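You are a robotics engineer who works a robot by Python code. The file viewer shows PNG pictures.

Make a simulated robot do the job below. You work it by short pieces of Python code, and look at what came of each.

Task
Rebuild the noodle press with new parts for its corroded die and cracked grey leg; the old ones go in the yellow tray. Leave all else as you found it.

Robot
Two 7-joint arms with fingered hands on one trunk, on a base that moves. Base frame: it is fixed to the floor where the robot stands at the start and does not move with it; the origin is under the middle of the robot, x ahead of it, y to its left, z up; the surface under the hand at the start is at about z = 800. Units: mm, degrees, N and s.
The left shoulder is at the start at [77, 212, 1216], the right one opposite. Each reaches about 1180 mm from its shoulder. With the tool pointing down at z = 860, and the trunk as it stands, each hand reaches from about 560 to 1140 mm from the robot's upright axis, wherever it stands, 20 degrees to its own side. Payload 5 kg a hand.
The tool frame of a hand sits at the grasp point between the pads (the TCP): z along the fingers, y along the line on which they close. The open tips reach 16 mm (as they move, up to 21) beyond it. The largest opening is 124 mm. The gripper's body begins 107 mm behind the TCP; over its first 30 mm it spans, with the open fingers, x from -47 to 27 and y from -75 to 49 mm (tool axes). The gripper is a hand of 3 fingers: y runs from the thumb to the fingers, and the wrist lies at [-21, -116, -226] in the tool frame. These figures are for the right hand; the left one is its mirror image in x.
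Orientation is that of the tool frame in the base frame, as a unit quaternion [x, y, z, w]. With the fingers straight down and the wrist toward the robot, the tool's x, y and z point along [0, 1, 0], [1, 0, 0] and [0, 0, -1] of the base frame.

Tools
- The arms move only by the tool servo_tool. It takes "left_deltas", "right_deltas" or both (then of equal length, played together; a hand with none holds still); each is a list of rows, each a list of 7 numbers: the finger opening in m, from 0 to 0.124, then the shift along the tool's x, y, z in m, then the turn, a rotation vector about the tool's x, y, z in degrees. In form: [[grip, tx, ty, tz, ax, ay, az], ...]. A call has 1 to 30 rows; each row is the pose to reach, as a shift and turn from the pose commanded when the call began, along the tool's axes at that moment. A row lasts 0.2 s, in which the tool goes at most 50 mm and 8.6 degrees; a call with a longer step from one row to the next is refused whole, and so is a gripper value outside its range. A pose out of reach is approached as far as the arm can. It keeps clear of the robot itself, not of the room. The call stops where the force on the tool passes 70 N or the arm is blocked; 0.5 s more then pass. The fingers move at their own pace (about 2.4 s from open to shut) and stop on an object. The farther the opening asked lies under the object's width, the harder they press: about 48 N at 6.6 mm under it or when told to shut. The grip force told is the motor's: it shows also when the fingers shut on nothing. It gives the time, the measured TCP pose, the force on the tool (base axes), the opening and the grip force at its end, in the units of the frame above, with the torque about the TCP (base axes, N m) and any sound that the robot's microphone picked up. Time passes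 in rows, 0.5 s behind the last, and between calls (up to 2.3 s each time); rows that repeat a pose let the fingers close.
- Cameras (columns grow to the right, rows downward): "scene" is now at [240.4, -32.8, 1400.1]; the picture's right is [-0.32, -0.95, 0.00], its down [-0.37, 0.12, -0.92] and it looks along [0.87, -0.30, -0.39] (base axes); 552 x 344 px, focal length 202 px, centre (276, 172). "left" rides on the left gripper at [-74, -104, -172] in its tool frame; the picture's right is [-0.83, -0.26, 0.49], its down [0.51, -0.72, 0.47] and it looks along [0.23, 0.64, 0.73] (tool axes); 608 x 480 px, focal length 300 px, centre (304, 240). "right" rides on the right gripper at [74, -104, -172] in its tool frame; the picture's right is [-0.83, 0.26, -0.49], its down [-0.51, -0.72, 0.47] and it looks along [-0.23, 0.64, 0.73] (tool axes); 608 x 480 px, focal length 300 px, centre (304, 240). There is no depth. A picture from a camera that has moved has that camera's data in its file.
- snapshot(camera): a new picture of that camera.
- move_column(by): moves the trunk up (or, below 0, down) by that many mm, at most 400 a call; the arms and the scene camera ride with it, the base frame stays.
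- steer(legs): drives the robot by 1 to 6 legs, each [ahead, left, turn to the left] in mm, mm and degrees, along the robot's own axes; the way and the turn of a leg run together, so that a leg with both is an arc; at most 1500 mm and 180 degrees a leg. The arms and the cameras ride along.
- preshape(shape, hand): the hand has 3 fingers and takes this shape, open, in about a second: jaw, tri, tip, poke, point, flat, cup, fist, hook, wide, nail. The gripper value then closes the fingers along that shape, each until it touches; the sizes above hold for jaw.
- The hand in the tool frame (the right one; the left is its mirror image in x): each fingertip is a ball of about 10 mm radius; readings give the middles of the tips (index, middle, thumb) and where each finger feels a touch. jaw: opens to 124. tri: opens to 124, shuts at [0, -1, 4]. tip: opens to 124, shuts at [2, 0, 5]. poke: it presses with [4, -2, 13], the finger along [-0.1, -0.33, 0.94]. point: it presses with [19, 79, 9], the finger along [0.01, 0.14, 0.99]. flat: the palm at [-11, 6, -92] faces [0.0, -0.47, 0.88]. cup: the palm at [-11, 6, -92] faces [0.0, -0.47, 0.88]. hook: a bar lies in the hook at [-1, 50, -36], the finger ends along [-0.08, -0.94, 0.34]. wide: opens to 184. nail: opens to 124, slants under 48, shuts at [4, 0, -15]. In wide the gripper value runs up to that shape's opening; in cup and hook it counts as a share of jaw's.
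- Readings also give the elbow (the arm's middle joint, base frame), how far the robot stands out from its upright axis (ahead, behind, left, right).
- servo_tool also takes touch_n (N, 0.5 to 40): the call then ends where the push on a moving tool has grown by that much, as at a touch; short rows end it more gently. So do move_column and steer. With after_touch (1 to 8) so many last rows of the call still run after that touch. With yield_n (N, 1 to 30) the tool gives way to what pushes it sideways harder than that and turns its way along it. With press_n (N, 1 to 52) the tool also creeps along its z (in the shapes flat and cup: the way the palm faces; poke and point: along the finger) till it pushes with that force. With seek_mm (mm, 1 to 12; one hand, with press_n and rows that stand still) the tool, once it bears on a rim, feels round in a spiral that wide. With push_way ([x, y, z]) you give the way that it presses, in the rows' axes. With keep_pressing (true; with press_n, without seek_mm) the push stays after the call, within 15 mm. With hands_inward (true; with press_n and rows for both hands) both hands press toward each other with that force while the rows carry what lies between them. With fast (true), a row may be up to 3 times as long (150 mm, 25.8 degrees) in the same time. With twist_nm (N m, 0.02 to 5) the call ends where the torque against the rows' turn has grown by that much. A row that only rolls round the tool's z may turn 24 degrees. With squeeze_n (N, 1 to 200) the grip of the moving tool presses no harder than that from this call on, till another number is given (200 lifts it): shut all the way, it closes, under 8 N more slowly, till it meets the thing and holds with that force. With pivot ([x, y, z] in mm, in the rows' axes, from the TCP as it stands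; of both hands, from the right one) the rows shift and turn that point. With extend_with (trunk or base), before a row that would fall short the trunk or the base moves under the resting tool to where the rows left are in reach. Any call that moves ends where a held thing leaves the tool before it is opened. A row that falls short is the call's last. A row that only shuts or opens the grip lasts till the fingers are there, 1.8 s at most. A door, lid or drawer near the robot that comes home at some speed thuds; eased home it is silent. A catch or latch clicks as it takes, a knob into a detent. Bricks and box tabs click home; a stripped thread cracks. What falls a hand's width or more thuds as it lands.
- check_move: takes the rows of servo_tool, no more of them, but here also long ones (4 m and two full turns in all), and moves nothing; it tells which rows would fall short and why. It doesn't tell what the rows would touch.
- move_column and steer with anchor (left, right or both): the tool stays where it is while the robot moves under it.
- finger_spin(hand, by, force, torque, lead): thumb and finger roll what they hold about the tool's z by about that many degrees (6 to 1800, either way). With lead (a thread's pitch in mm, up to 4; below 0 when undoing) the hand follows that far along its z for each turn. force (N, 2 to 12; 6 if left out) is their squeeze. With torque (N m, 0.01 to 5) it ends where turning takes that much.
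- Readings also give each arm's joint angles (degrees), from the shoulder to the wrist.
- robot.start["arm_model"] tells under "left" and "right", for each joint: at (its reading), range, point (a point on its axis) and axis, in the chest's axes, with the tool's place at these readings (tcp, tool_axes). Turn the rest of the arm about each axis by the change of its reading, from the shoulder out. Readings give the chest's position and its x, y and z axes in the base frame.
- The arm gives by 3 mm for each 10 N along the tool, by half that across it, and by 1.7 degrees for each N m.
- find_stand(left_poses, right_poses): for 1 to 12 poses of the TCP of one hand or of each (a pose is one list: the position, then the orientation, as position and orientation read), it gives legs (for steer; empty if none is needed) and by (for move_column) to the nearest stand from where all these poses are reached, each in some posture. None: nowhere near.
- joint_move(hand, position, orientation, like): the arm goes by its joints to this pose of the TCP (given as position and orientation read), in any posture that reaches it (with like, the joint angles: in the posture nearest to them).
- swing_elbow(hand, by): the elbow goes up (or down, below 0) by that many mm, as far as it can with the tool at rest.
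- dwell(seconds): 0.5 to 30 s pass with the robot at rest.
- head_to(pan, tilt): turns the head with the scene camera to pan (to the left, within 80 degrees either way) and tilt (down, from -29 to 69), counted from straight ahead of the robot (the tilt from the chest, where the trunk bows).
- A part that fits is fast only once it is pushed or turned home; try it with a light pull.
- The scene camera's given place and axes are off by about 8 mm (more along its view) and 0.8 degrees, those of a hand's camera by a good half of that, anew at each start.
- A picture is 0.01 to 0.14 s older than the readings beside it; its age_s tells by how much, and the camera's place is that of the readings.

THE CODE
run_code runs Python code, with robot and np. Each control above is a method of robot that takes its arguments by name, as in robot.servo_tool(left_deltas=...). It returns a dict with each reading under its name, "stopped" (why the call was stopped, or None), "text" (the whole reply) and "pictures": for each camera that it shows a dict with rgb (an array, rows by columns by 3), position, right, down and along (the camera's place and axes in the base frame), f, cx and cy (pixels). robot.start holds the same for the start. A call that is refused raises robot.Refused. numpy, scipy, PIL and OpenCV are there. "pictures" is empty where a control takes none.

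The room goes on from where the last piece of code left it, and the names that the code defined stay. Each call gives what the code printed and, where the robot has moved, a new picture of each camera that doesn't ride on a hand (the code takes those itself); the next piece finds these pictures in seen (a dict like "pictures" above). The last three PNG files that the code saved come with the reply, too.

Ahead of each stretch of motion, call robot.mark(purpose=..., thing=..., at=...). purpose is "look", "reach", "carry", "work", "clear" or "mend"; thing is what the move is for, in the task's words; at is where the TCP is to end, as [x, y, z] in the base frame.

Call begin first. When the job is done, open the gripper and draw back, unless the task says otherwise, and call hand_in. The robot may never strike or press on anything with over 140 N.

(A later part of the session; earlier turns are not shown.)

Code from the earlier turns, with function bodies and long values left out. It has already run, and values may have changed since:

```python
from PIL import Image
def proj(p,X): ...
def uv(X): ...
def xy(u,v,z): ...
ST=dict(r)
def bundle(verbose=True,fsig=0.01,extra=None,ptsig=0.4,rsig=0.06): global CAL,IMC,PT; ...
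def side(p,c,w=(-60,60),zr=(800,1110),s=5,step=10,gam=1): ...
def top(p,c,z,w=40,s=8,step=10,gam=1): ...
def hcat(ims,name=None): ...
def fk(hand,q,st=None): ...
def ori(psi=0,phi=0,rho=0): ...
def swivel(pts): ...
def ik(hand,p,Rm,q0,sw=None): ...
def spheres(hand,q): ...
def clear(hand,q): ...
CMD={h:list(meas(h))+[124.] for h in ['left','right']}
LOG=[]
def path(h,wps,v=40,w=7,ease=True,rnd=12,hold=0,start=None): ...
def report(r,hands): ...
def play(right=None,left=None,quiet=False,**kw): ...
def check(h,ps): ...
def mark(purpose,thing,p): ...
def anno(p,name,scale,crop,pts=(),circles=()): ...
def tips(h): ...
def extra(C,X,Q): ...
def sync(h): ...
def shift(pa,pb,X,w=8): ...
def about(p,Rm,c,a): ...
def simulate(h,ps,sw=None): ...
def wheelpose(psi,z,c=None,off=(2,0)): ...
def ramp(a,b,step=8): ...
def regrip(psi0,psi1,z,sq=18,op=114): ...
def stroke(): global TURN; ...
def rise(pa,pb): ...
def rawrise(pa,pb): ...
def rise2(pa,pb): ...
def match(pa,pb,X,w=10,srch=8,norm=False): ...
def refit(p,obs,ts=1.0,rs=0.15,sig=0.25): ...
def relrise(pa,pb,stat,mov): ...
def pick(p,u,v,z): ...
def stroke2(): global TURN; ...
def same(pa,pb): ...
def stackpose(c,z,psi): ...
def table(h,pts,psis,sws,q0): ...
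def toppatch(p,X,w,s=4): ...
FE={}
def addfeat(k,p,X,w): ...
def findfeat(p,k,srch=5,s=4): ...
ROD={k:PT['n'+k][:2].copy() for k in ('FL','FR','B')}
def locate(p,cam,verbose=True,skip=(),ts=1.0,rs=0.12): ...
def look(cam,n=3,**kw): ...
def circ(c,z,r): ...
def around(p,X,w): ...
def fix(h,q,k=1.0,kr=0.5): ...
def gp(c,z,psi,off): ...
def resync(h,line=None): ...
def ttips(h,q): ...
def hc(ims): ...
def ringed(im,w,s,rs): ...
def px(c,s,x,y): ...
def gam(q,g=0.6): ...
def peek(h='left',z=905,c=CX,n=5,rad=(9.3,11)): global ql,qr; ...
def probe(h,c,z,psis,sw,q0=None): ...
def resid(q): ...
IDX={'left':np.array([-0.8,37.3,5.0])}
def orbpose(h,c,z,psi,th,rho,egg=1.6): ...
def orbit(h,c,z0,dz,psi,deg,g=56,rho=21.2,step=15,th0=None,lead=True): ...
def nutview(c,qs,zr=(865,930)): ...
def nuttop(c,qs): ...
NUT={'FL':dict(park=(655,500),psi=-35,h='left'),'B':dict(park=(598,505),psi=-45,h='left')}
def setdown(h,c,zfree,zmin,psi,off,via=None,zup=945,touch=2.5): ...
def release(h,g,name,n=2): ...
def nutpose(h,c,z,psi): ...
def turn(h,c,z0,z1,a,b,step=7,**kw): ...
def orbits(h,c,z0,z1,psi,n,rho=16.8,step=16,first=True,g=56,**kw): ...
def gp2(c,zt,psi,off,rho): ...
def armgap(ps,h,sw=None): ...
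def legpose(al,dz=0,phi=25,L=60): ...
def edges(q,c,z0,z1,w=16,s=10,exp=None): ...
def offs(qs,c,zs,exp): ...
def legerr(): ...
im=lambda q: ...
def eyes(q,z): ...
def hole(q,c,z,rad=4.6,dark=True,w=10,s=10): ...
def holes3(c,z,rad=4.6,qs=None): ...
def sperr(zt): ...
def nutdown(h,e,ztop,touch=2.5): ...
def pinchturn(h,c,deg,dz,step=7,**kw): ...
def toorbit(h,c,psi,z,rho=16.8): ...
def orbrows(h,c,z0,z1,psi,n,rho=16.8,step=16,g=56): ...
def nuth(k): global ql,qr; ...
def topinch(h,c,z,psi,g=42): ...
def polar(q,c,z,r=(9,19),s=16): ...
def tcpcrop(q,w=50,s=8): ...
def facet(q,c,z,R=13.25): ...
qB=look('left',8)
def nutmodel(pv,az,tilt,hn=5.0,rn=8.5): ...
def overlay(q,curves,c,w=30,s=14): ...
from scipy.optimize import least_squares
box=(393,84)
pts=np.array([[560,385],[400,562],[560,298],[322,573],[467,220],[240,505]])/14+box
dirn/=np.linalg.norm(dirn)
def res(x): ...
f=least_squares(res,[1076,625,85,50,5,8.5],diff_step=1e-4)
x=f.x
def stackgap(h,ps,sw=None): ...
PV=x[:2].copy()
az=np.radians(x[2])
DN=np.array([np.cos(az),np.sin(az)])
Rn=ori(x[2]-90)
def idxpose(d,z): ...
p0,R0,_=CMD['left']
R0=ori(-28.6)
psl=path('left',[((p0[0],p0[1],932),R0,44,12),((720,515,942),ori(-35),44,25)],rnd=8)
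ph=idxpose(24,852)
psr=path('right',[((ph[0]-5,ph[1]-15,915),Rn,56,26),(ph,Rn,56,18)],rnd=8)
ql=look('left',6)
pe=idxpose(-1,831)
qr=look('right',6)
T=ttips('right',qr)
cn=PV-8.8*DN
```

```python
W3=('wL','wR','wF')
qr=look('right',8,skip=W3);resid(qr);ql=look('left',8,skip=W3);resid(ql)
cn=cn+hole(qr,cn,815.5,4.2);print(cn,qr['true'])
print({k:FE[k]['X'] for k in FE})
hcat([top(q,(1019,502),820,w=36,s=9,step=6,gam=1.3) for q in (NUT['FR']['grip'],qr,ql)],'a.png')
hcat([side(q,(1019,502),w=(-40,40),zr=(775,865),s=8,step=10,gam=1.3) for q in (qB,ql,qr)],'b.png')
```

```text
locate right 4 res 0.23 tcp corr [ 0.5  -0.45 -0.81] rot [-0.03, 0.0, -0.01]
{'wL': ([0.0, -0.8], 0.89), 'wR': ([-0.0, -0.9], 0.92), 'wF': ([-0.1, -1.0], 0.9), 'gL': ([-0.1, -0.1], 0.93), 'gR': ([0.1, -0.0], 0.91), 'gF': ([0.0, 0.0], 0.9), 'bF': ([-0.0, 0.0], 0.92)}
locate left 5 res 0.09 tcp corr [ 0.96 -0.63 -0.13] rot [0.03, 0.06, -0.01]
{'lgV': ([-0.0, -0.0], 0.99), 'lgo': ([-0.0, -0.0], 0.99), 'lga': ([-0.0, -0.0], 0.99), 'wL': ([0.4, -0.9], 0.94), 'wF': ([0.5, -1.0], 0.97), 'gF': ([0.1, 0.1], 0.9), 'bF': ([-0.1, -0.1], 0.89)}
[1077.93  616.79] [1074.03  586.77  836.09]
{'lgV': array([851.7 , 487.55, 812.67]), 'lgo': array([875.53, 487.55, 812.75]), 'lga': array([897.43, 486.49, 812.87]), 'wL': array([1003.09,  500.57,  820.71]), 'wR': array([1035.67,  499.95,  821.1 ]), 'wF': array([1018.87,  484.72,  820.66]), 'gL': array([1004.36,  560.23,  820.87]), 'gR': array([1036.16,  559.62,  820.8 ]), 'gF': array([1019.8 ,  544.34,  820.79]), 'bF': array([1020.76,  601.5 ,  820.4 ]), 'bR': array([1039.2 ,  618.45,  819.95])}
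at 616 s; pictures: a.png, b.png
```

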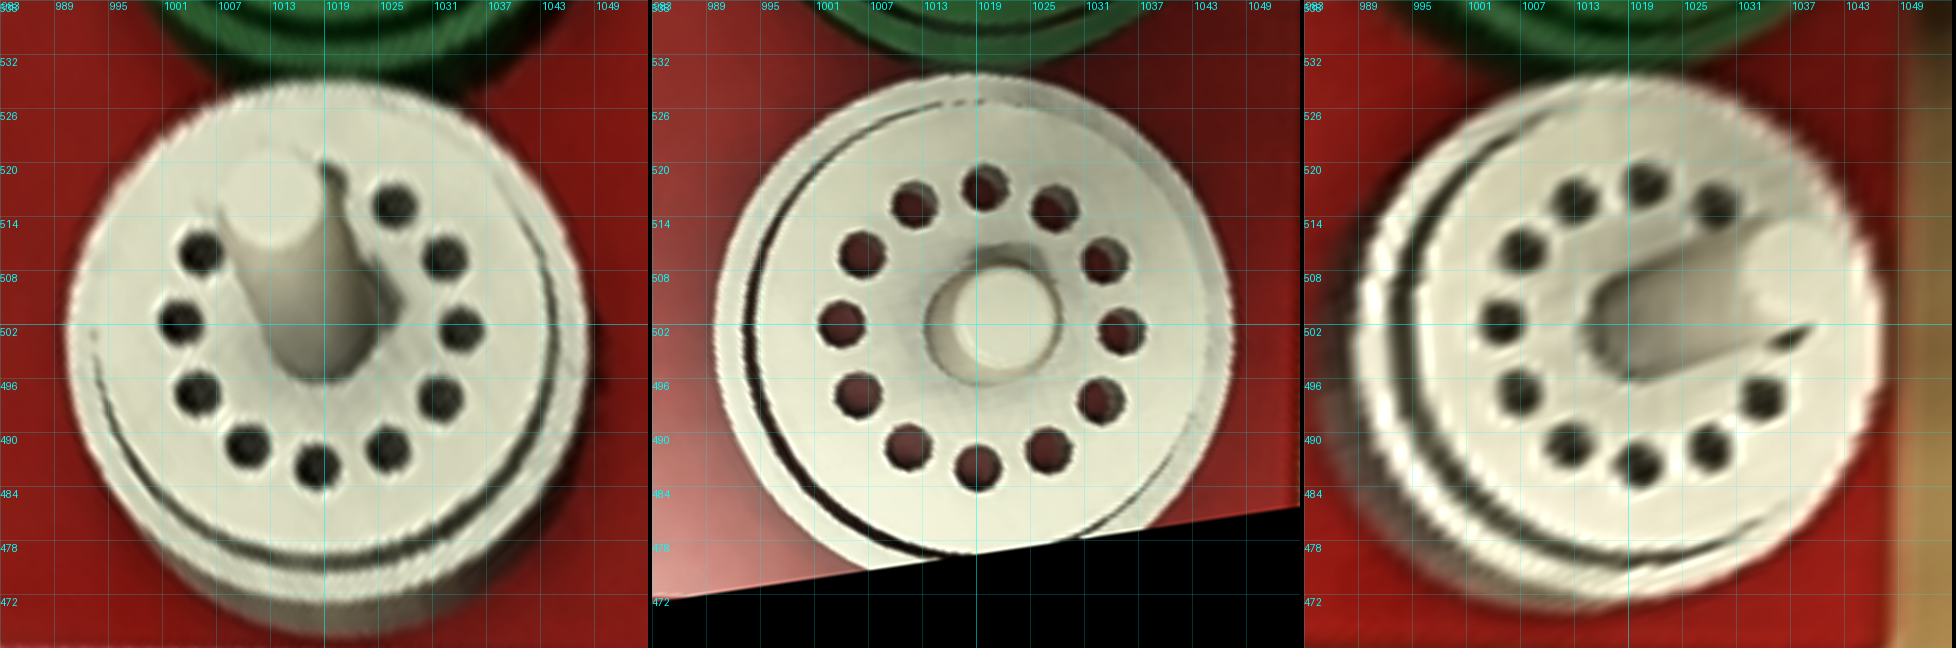

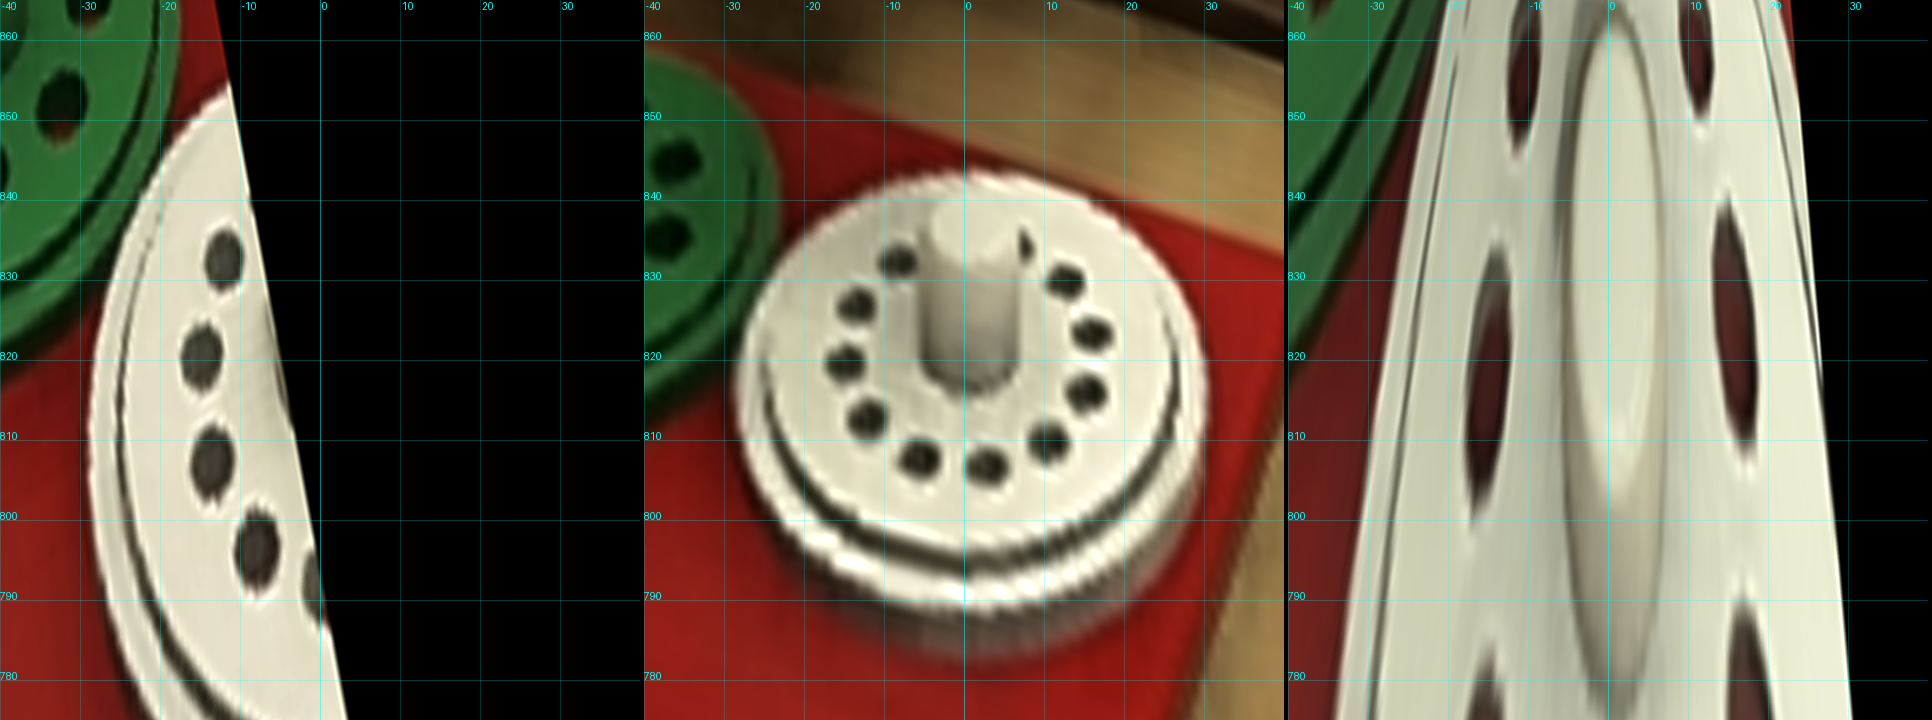

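```python
WFE={k:FE.pop(k) for k in W3}
fix('right',qr,0.8);psn=x[2]-90
pr,Rr=nutpose('right',cn,818.2,psn)
mark('mend','dropped nut of the noodle press',pr)
ps=path('right',[((pr[0],pr[1]-2,836),Rr,46,10),(pr+[0,0,8],Rr,40,6),(pr,Rr,40,4)],rnd=4)
print(stackgap('right',ps))
r=play(right=ps,touch_n=3)
qr=look('right',5);T=ttips('right',qr);c=cn+hole(qr,cn,815.5,4.2);print('true',qr['true'],'mid',(T[0]+T[2])/2,'nut',c,'in tool',qr['R'].T@(np.r_[c,815.5]-qr['true']))
anno(gam(qr),None,9,around(qr,(*cn,815),50)).save('a.png')
```

```text
26
t 618.7 stopped None
  > right joints allow a turn about the tool's z of: [70.0, -20.0]
right pos [1077.5   616.59  820.1 ] -cmd [-1.46 -0.39  1.9 ] rot [-0.08, -0.14, 0.31] F [ 0.48 -0.15  0.1 ] T [0.03, 0.01, -0.02] gap 40.2 grip 0.2
   tips [[1.4, 30.5, 5.0], [-12.7, -3.8, -56.4], [0.4, -30.9, 3.6]] q [84, 26, -112, 60, -126, 38, -112] sw 20 {'card': 87, 'shelf': 246, 'brk': 282, 'wall': 57, 'low': 884} chest [ 880.98 -285.38 1380.3 ]
locate right 4 res 0.53 tcp corr [ 0.04 -0.84 -1.67] rot [-0.02, -0.01, 0.01]
true [1077.54  615.75  818.43] mid [1076.63  615.63  814.13] nut [1077.83  616.89] in tool [-0.16  1.18  2.93]
at 619 s; pictures: scene, a.png
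```

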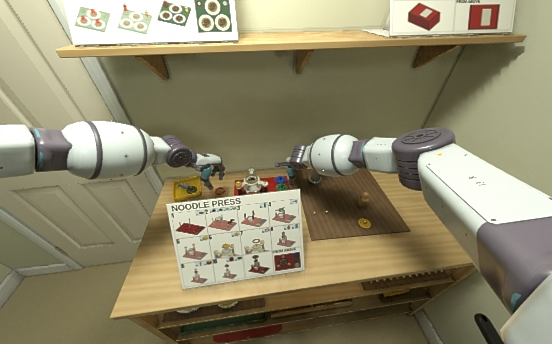

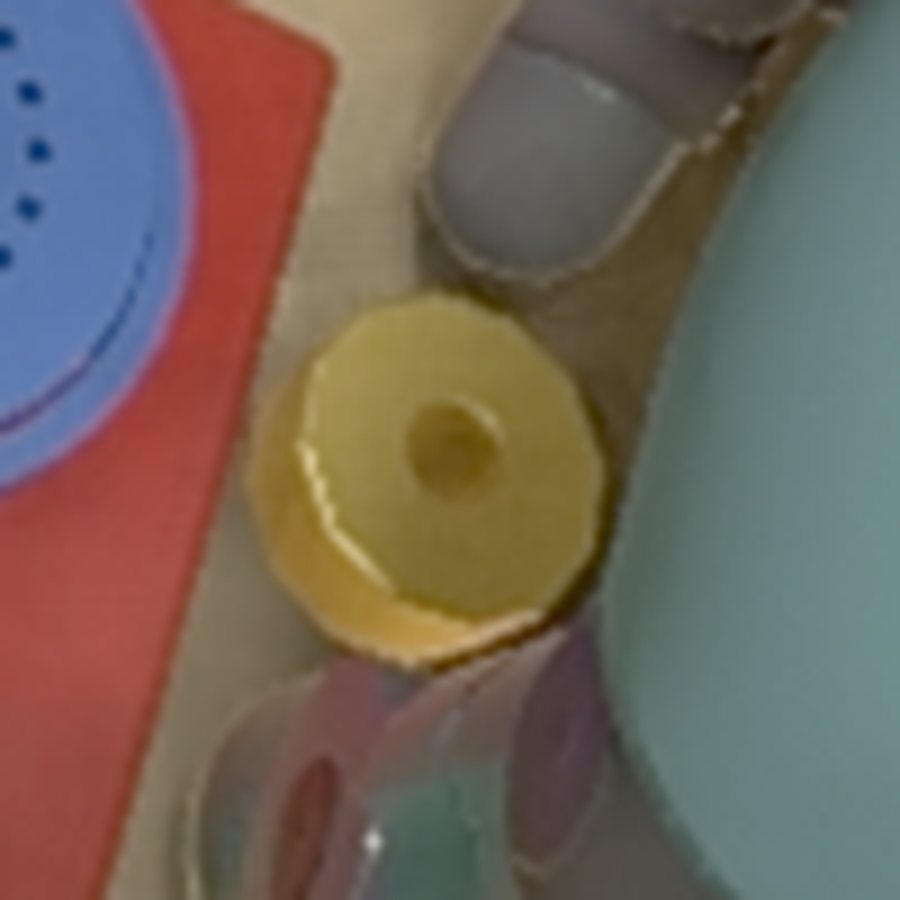

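```python
pr=CMD['right'][0]+[1.0,1.3,-1.0];Rr=CMD['right'][1]
r=play(right=[(pr,Rr,39),(pr,Rr,0),(pr,Rr,0)],squeeze_n=7)
qr=look('right',4);c=cn+hole(qr,cn,815.5,4.2);o=qr['R'].T@(np.r_[c,815.5]-qr['true']);print(qr['true'],o);NUT['FR']['grip']=qr
assert ST['right_touch'][0] is not None and ST['right_touch'][2] is not None and 15<ST['right_finger_gap']<27
p1,R1=gp(ROD['FR'],924.5+o[2],5,o[:2])
ps=path('right',[((pr[0],pr[1],850),Rr,0,14),((pr[0]-25,pr[1]-20,930),Rr,0,30),((p1[0]+25,p1[1]+8,948),R1,0,32),((p1[0],p1[1],940),R1,0,16),(p1,R1,0,8)],rnd=8)
simulate('right',ps);print(stackgap('right',ps));armgap(ps,'right')
mark('carry','nut of the noodle press',p1)
r=play(right=ps)
peek('right',915,ROD['FR'])
e=holes3(ROD['FR'],qr['true'][2]-o[2],4.2);print(e)
nutview(ROD['FR'],[ql,qr],(885,945))
```

```text
t 620.8 stopped None
  > left_mean force: [-0.09, 0.25, 0.13]
  > right_mean force: [0.09, 0.26, -0.4]
  > right_touch: [[2.2, 14.0, 5.1], -, [0.9, -12.0, 2.9]]
  > right joints allow a turn about the tool's z of: [70.0, -20.0]
right pos [1079.2   617.82  818.2 ] -cmd [-0.75 -0.46  1.  ] rot [-0.08, -0.14, 0.31] F [-0.23  0.32 -0.5 ] T [0.03, 0.01, -0.03] gap 24.2 grip 6.8
   tips [[2.6, 20.9, 5.1], [-13.1, -3.8, -65.7], [-0.3, -20.8, 3.2]] q [84, 26, -112, 59, -126, 37, -112] sw 20 {'card': 88, 'shelf': 246, 'brk': 283, 'wall': 57, 'low': 883} chest [ 881.21 -285.34 1380.3 ]
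locate right 4 res 0.43 tcp corr [ 1.11  0.47 -0.6 ] rot [0.0, 0.04, 0.0]
[1080.32  618.29  817.6 ] [2.93 0.2  2.09]
right n 14 worst {'card': 63, 'shelf': 171, 'brk': 208, 'wall': 56, 'low': 886} ikerr 0.0 qend [  95.   28. -116.   85. -130.   47. -103.]
22
gap to other arm 106
t 623.9 stopped None
  > right_touch: [[2.1, 13.4, 5.0], -, [-0.3, -12.1, 3.3]]
  > right joints allow a turn about the tool's z of: [140.0, -30.0]
right pos [937.63 527.42 926.3 ] -cmd [-0.25  0.07 -0.29] rot [0.1, 0.4, -0.3] F [-0.05 -0.28  0.  ] T [0.01, -0.0, 0.0] gap 24.2 grip 7.1
   tips [[2.6, 20.9, 5.1], [-13.1, -3.6, -71.0], [-0.3, -20.8, 3.2]] q [93, 29, -112, 86, -132, 49, -104] sw 16 {'card': 62, 'shelf': 195, 'brk': 237, 'wall': 148, 'low': 992} chest [ 881.28 -285.79 1380.6 ]
locate left 4 res 0.04 tcp corr [ 0.9  -0.68 -0.06] rot [0.02, 0.05, -0.03]
locate right 3 res 0.15 tcp corr [ 0.35 -0.89  0.14] rot [-0.04, -0.01, -0.02]
true [937.98 526.53 926.44] cmd [937.89 527.36 926.59] tips [933.64 547.16 921.4 ] [939.96 505.83 923.19] mid [936.8 526.5 922.3]
touch [[2.1, 13.4, 5.0], None, [-0.3, -12.1, 3.3]] [array([934.8, 539.7, 921.5]), None, array([939.2, 514.5, 923.1])]
(array([-0.41, -0.83]), np.float64(925.0405516373002), array([-0.02,  0.18,  0.02, -0.18]))
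at 624 s; pictures: scene, a.png, b.png
```

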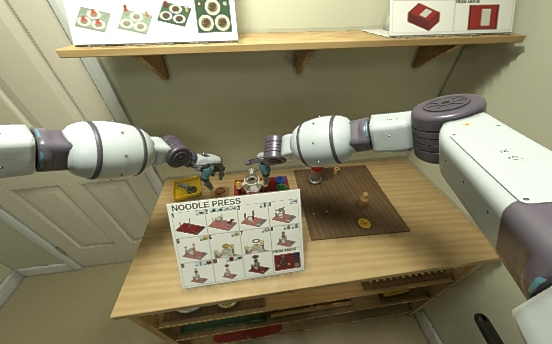

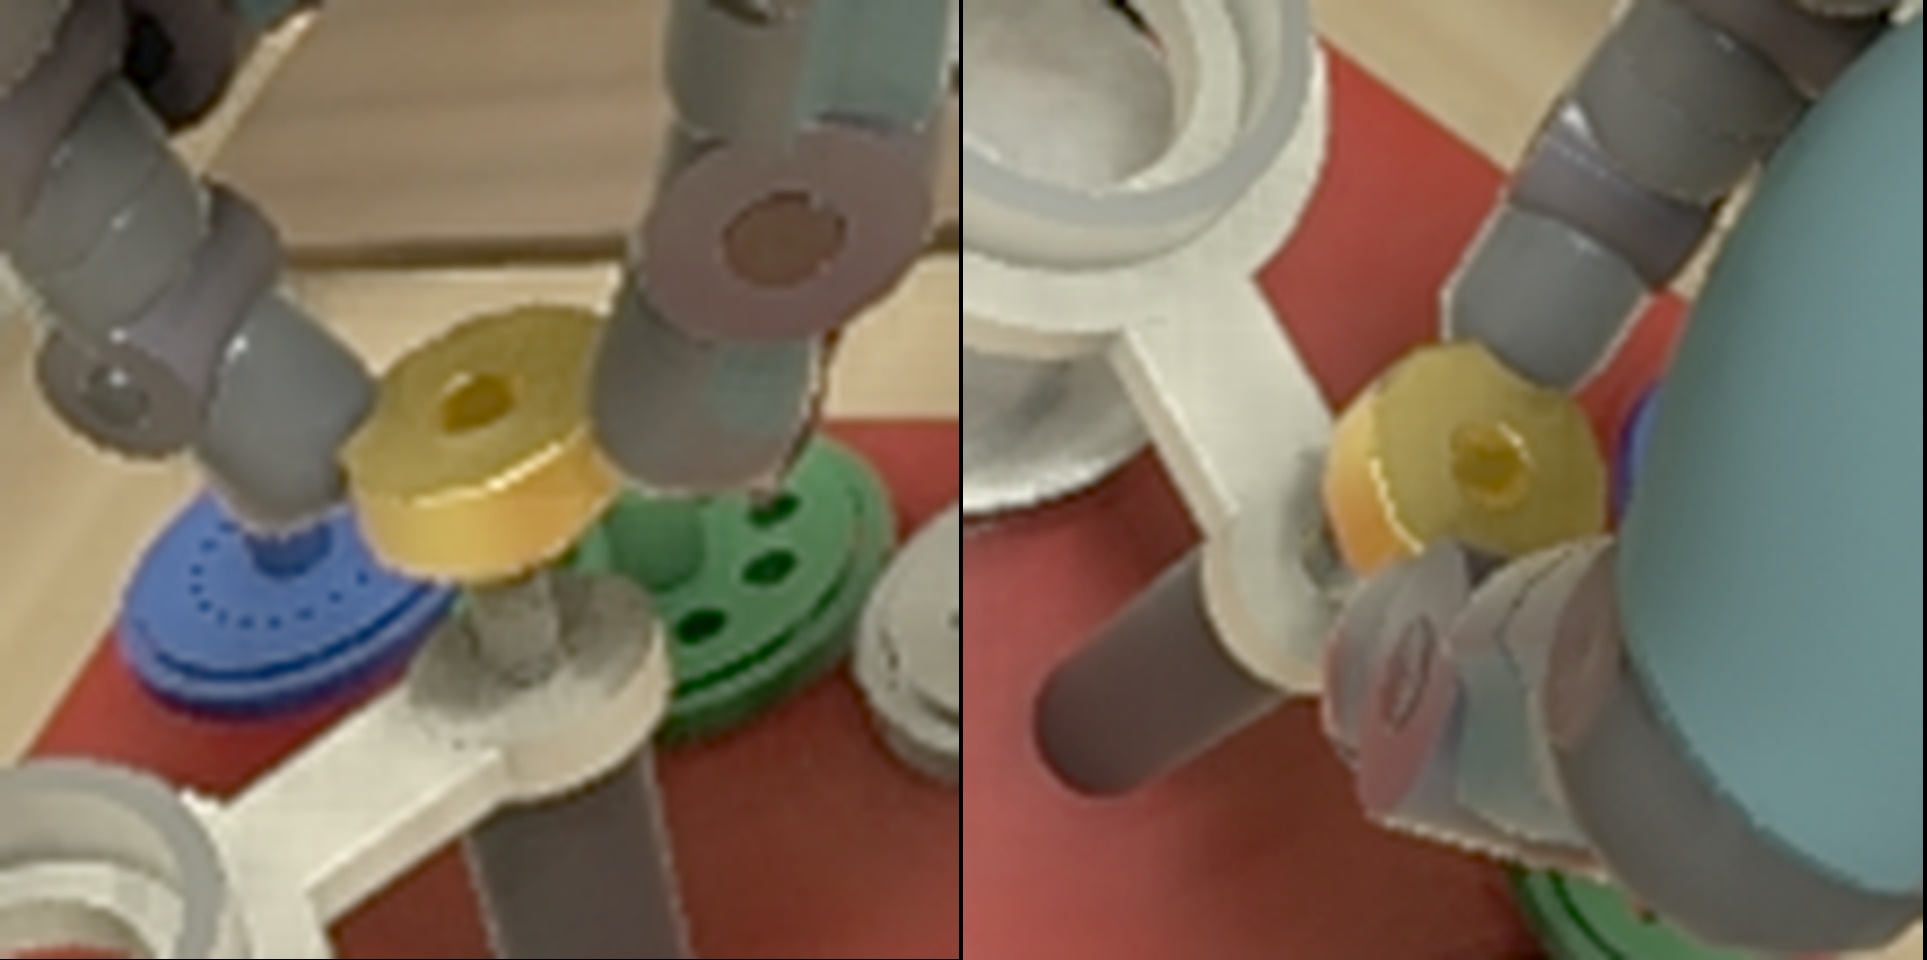

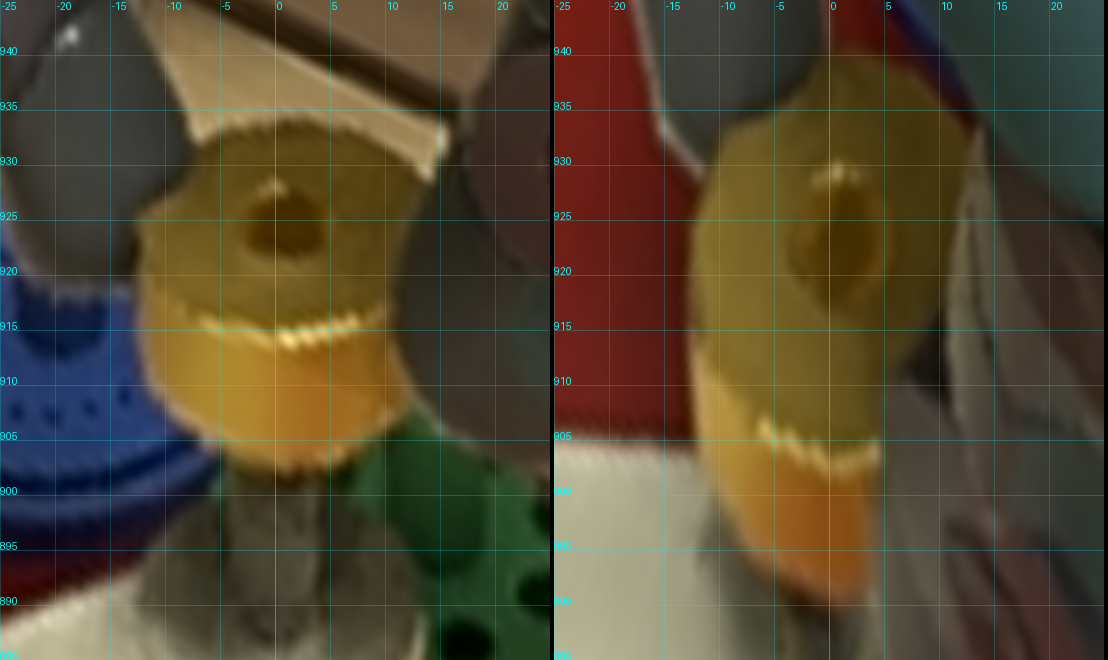

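```python
r=nutdown('right',np.array([-0.1,-0.8]),925.0)
peek('right',905,ROD['FR'])
print(holes3(ROD['FR'],910.3,4.2))
nutview(ROD['FR'],[ql,qr],(875,930))
```

```text
t 626.9 stopped stopped in row 12 (right hand): the force on the tool changed by as much as was asked; the commanded pose now lies on the row's line, as far along as the tool got
  > right_touch: [[2.3, 13.5, 5.3], -, [0.4, -13.0, 2.9]]
  > right joints allow a turn about the tool's z of: [130.0, -30.0]
  > stopped in row 12 (right hand): the force on the tool changed by as much as was asked; the commanded pose now lies on the row's line, as far along as the tool got
right pos [936.67 527.22 914.1 ] -cmd [-1.32 -0.93  4.41] rot [0.09, 0.4, -0.16] F [-0.95 -0.56 -0.2 ] T [0.02, -0.03, -0.03] gap 24.2 grip 7.4
   tips [[2.2, 19.8, 5.0], [-13.1, -3.6, -71.0], [2.0, -21.0, 3.2]] q [92, 28, -112, 84, -132, 48, -104] sw 16 {'card': 54, 'shelf': 204, 'brk': 245, 'wall': 147, 'low': 977} chest [ 881.03 -285.96 1380.7 ]
locate left 3 res 0.04 tcp corr [ 0.85 -0.64 -0.05] rot [0.03, 0.06, -0.02]
locate right 3 res 0.09 tcp corr [ 1.49 -1.25 -0.32] rot [-0.06, 0.02, -0.05]
true [938.16 525.97 913.78] cmd [937.99 528.16 914.1 ] tips [934.26 545.53 908.84] [937.92 504.89 910.54] mid [936.09 525.21 909.69]
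touch [[2.3, 13.5, 5.3], None, [0.4, -13.0, 2.9]] [array([934.7, 539.2, 908.5]), None, array([938.8, 513. , 910.8])]
(array([-0.44,  0.02]), np.float64(911.0129078936011), array([ 0.01, -0.08, -0.01,  0.08]))
at 627 s; pictures: scene, a.png, b.png
```

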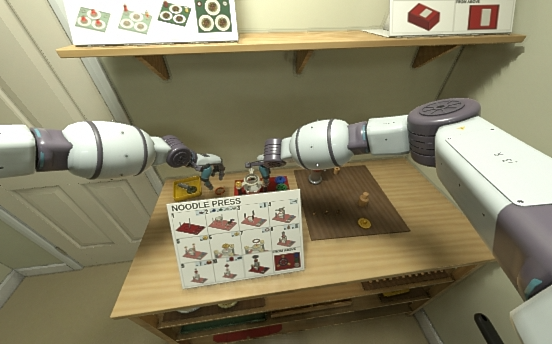

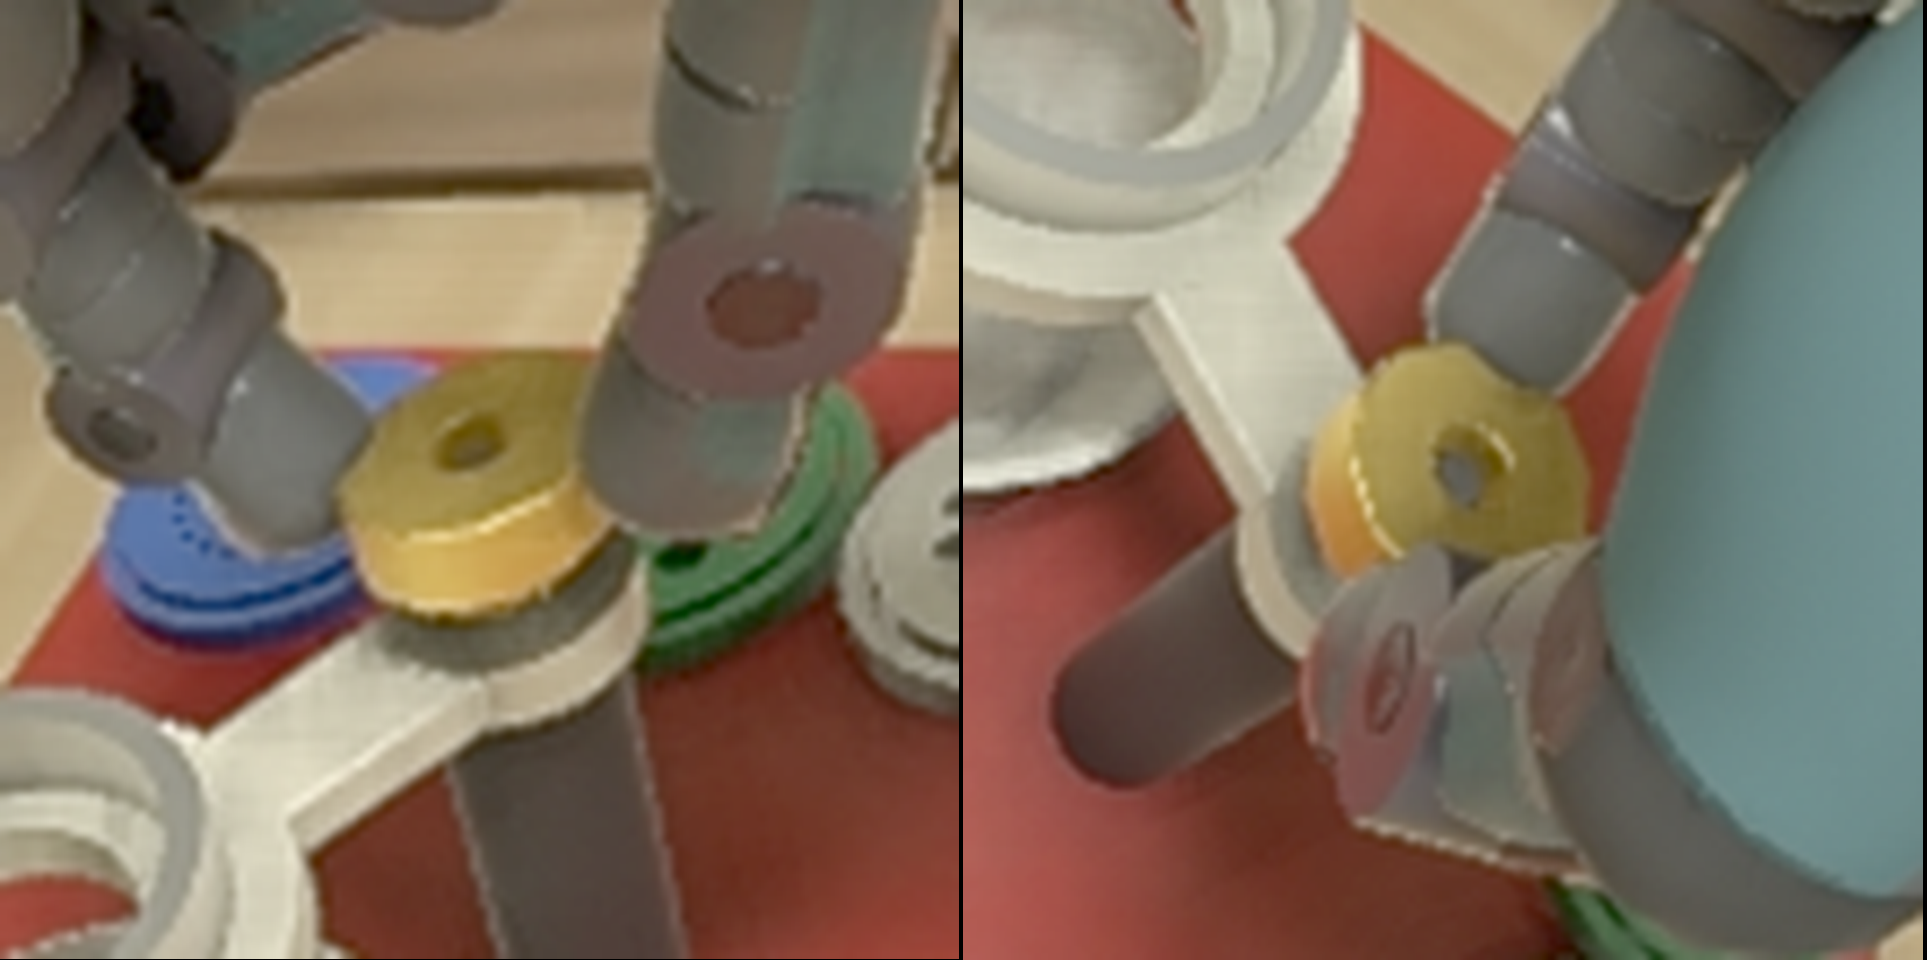

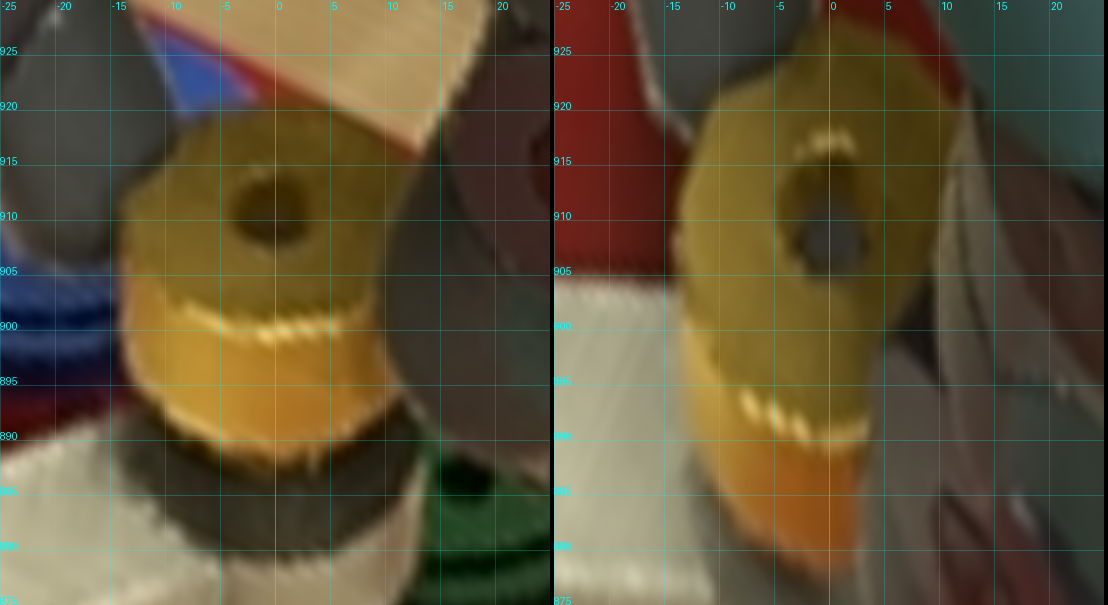

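```python
fix('right',qr,0.6)
ps=pinchturn('right',ROD['FR'],-25,-1.0);simulate('right',ps)
for psi in (5,12,20):
    for sw in (None,22): print(psi,sw,end=' ');simulate('right',orbrows('right',ROD['FR'],905.6,904,psi,-1),sw=sw)
print([ (round(l[1]),round(swivel(fk('right',l[5]['right_joint angles'])[0])),clear('right',l[5]['right_joint angles'])['card'],np.round(l[2][0]).tolist()) for l in LOG if l[0]=='right' and abs(l[2][0][0]-935)<30 and l[2][0][2]<915 and l[2][2]==56])
```

```text
right n 5 worst {'card': 50, 'shelf': 201, 'brk': 243, 'wall': 147, 'low': 977} ikerr 0.0 qend [  92.   23. -113.   83. -133.   65.  -81.]
5 None right n 24 worst {'card': 11, 'shelf': 213, 'brk': 255, 'wall': 167, 'low': 973} ikerr 0.0 qend [  92.   29. -113.   88. -135.   49. -102.]
5 22 right n 24 worst {'card': 11, 'shelf': 201, 'brk': 244, 'wall': 167, 'low': 973} ikerr 0.0 qend [  96.   28. -119.   88. -133.   46.  -98.]
12 None right n 24 worst {'card': 15, 'shelf': 212, 'brk': 254, 'wall': 166, 'low': 973} ikerr 0.0 qend [  92.   30. -113.   87. -132.   44. -110.]
12 22 right n 24 worst {'card': 15, 'shelf': 201, 'brk': 244, 'wall': 166, 'low': 973} ikerr 0.0 qend [  96.   29. -119.   87. -131.   41. -106.]
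20 None right n 24 worst {'card': 21, 'shelf': 211, 'brk': 252, 'wall': 164, 'low': 973} ikerr 0.0 qend [  92.   32. -112.   86. -128.   39. -121.]
20 22 right n 24 worst {'card': 21, 'shelf': 200, 'brk': 243, 'wall': 164, 'low': 973} ikerr 0.0 qend [  95.   30. -118.   86. -127.   36. -117.]
[(427, 18, 43, [936.0, 511.0, 908.0]), (434, 17, 24, [922.0, 488.0, 909.0]), (440, 18, 18, [948.0, 475.0, 910.0]), (443, 18, 41, [937.0, 506.0, 910.0]), (449, 17, 24, [923.0, 482.0, 910.0]), (453, 18, 42, [937.0, 507.0, 910.0])]
at 627 s; pictures: none, as the robot has not moved
```

```python
ps=pinchturn('right',ROD['FR'],-18,-1.2)
mark('work','nut of the noodle press',ps[-1][0])
r=play(right=ps,twist_nm=0.15)
assert not r['stopped']
ps=toorbit('right',ROD['FR'],15,905.6)+orbrows('right',ROD['FR'],905.6,904.2,15,-2)
simulate('right',ps);armgap(ps,'right')
mark('work','nut of the noodle press',ps[-1][0])
r=play(right=ps,squeeze_n=15)
peek('right',905,ROD['FR']);nutview(ROD['FR'],[ql,qr],(875,930))
print(holes3(ROD['FR'],908,4.2))
```

```text
t 628.1 stopped None
  > right_touch: [[1.4, 13.4, 4.5], -, [1.1, -13.6, 2.9]]
  > right joints allow a turn about the tool's z of: [110.0, -50.0]
right pos [936.4  526.91 913.7 ] -cmd [-1.4   1.01  0.99] rot [0.12, -0.13, 0.21] F [-0.55 -0.77  1.7 ] T [0.05, -0.01, 0.02] gap 24.2 grip 7.3
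   tips [[2.2, 19.8, 5.0], [-13.1, -3.6, -71.0], [0.5, -20.8, 2.4]] q [90, 25, -110, 84, -135, 61, -88] sw 14 {'card': 51, 'shelf': 206, 'brk': 247, 'wall': 148, 'low': 977} chest [ 880.77 -286.28 1380.7 ]
right n 52 worst {'card': 17, 'shelf': 207, 'brk': 248, 'wall': 150, 'low': 973} ikerr 0.0 qend [  90.   31. -110.   87. -131.   43. -115.]
gap to other arm 88
t 640.2 stopped None
  > right_touch: [[-0.7, 31.2, 5.1], -, -]
  > right joints allow a turn about the tool's z of: [160.0, -20.0]
right pos [937.85 509.34 908.6 ] -cmd [-2.43  1.93 -0.5 ] rot [0.1, 0.05, 0.07] F [-3.04  3.36 -0.7 ] T [0.01, 0.07, 0.05] gap 57.0 grip 0.0
   tips [[-0.7, 38.5, 5.1], [-12.8, -4.2, -56.7], [-0.2, -38.5, 3.1]] q [92, 30, -114, 87, -131, 42, -113] sw 17 {'card': 44, 'shelf': 210, 'brk': 252, 'wall': 164, 'low': 973} chest [ 882.6  -285.57 1381.1 ]
locate left 4 res 0.12 tcp corr [ 0.11 -0.99  0.4 ] rot [0.01, 0.03, -0.07]
locate right 3 res 0.12 tcp corr [-0.01 -1.04 -0.29] rot [-0.04, -0.05, -0.02]
true [937.85 508.29 908.31] cmd [940.28 507.4  909.1 ] tips [928.51 545.66 903.29] [948.05 471.17 905.14] mid [938.28 508.42 904.21]
touch [[-0.7, 31.2, 5.1], None, None] [array([930.4, 538.6, 903.3]), None, None]
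(array([-0.43, -0.41]), np.float64(908.6817908121927), array([-0.02, -0.14,  0.02,  0.14]))
at 640 s; pictures: scene, a.png, b.png
```

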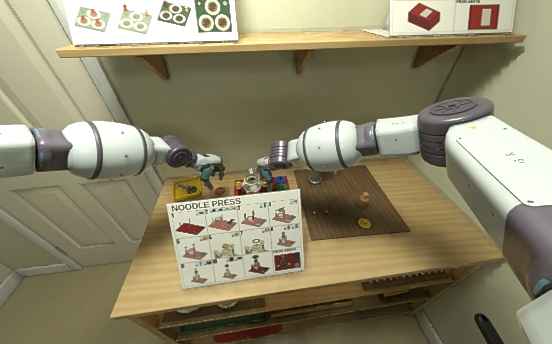

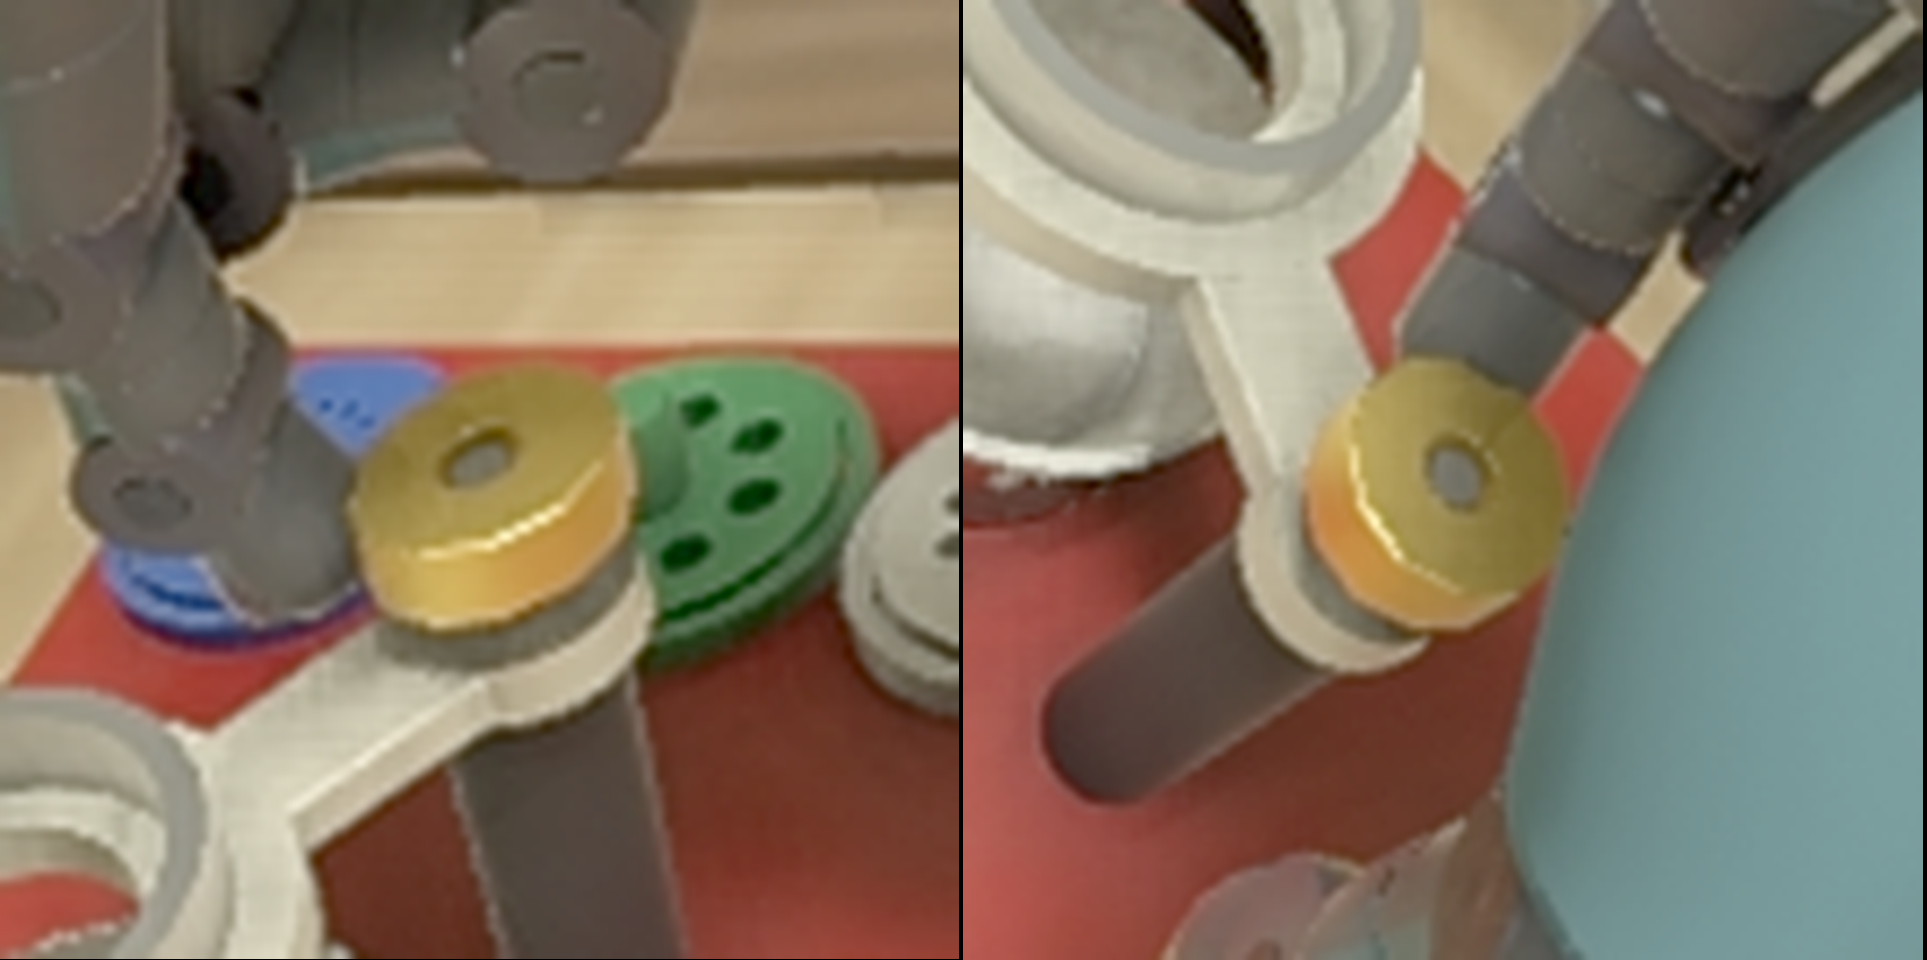

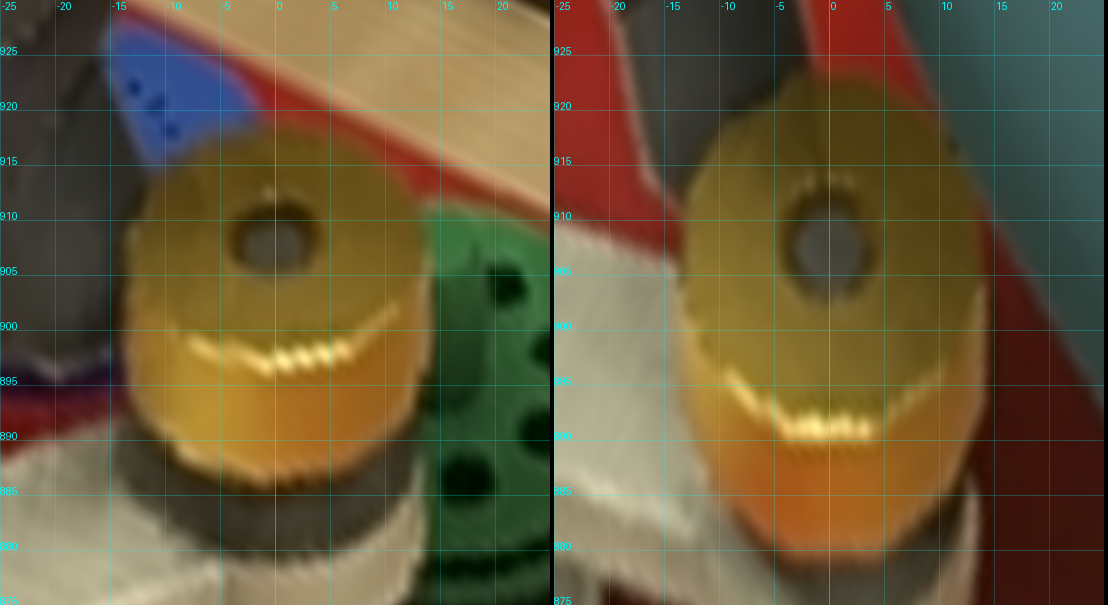

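```python
ps=orbrows('right',ROD['FR'],904.2,903.3,15,-3,rho=16.6)
mark('work','nut of the noodle press',ps[-1][0])
r=play(right=ps,squeeze_n=15)
peek('right',905,ROD['FR'])
print(holes3(ROD['FR'],905.5,4.2),facet(qr,ROD['FR'],905.3),facet(ql,ROD['FR'],905.3))
hcat([side(q,ROD['FR'],w=(-20,20),zr=(870,925),s=12,step=5,gam=.7) for q in (IMC['RnutFRh'],qr,IMC['LnutFR0'],ql)],'b.png')
print(uv(IMC['RnutFRh']['position']),uv(qr['position']),uv(IMC['LnutFR0']['position']),uv(ql['position']))
```

```text
t 655.4 stopped None
  > right_touch: [[-0.9, 31.3, 5.1], -, -]
  > right joints allow a turn about the tool's z of: [160.0, -20.0]
right pos [938.7 509.7 907.2] -cmd [-1.63  2.49 -1.  ] rot [0.1, 0.05, -0.05] F [-0.99  1.38  0.8 ] T [0.03, -0.0, 0.0] gap 58.7 grip 0.1
   tips [[-0.2, 40.0, 4.5], [-12.8, -4.2, -56.7], [-0.2, -38.5, 3.1]] q [92, 30, -113, 87, -131, 42, -114] sw 17 {'card': 44, 'shelf': 211, 'brk': 253, 'wall': 163, 'low': 972} chest [ 880.97 -285.02 1380.9 ]
locate left 4 res 0.27 tcp corr [-0.59 -1.32  0.01] rot [-0.05, 0.02, -0.09]
locate right 3 res 0.19 tcp corr [ 0.24 -1.97 -0.33] rot [-0.06, -0.07, -0.03]
true [938.94 507.73 906.87] cmd [940.33 507.21 908.2 ] tips [928.8  546.44 902.45] [949.06 470.59 903.69] mid [938.93 508.52 903.07]
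touch [[-0.9, 31.3, 5.1], None, None] [array([931.7, 538.2, 901.8]), None, None]
(array([-0.54, -0.38]), np.float64(905.8068681817132), array([-0.02, -0.17,  0.02,  0.17])) (np.float64(16.8), np.float64(0.2), 206) (np.float64(16.3), np.float64(0.2), 261)
[ 821.33  472.18 1102.56] [ 897.1   387.38 1081.12] [ 675.3   391.71 1103.68] [ 721.69  387.62 1110.44]
at 655 s; pictures: scene, a.png, b.png
```

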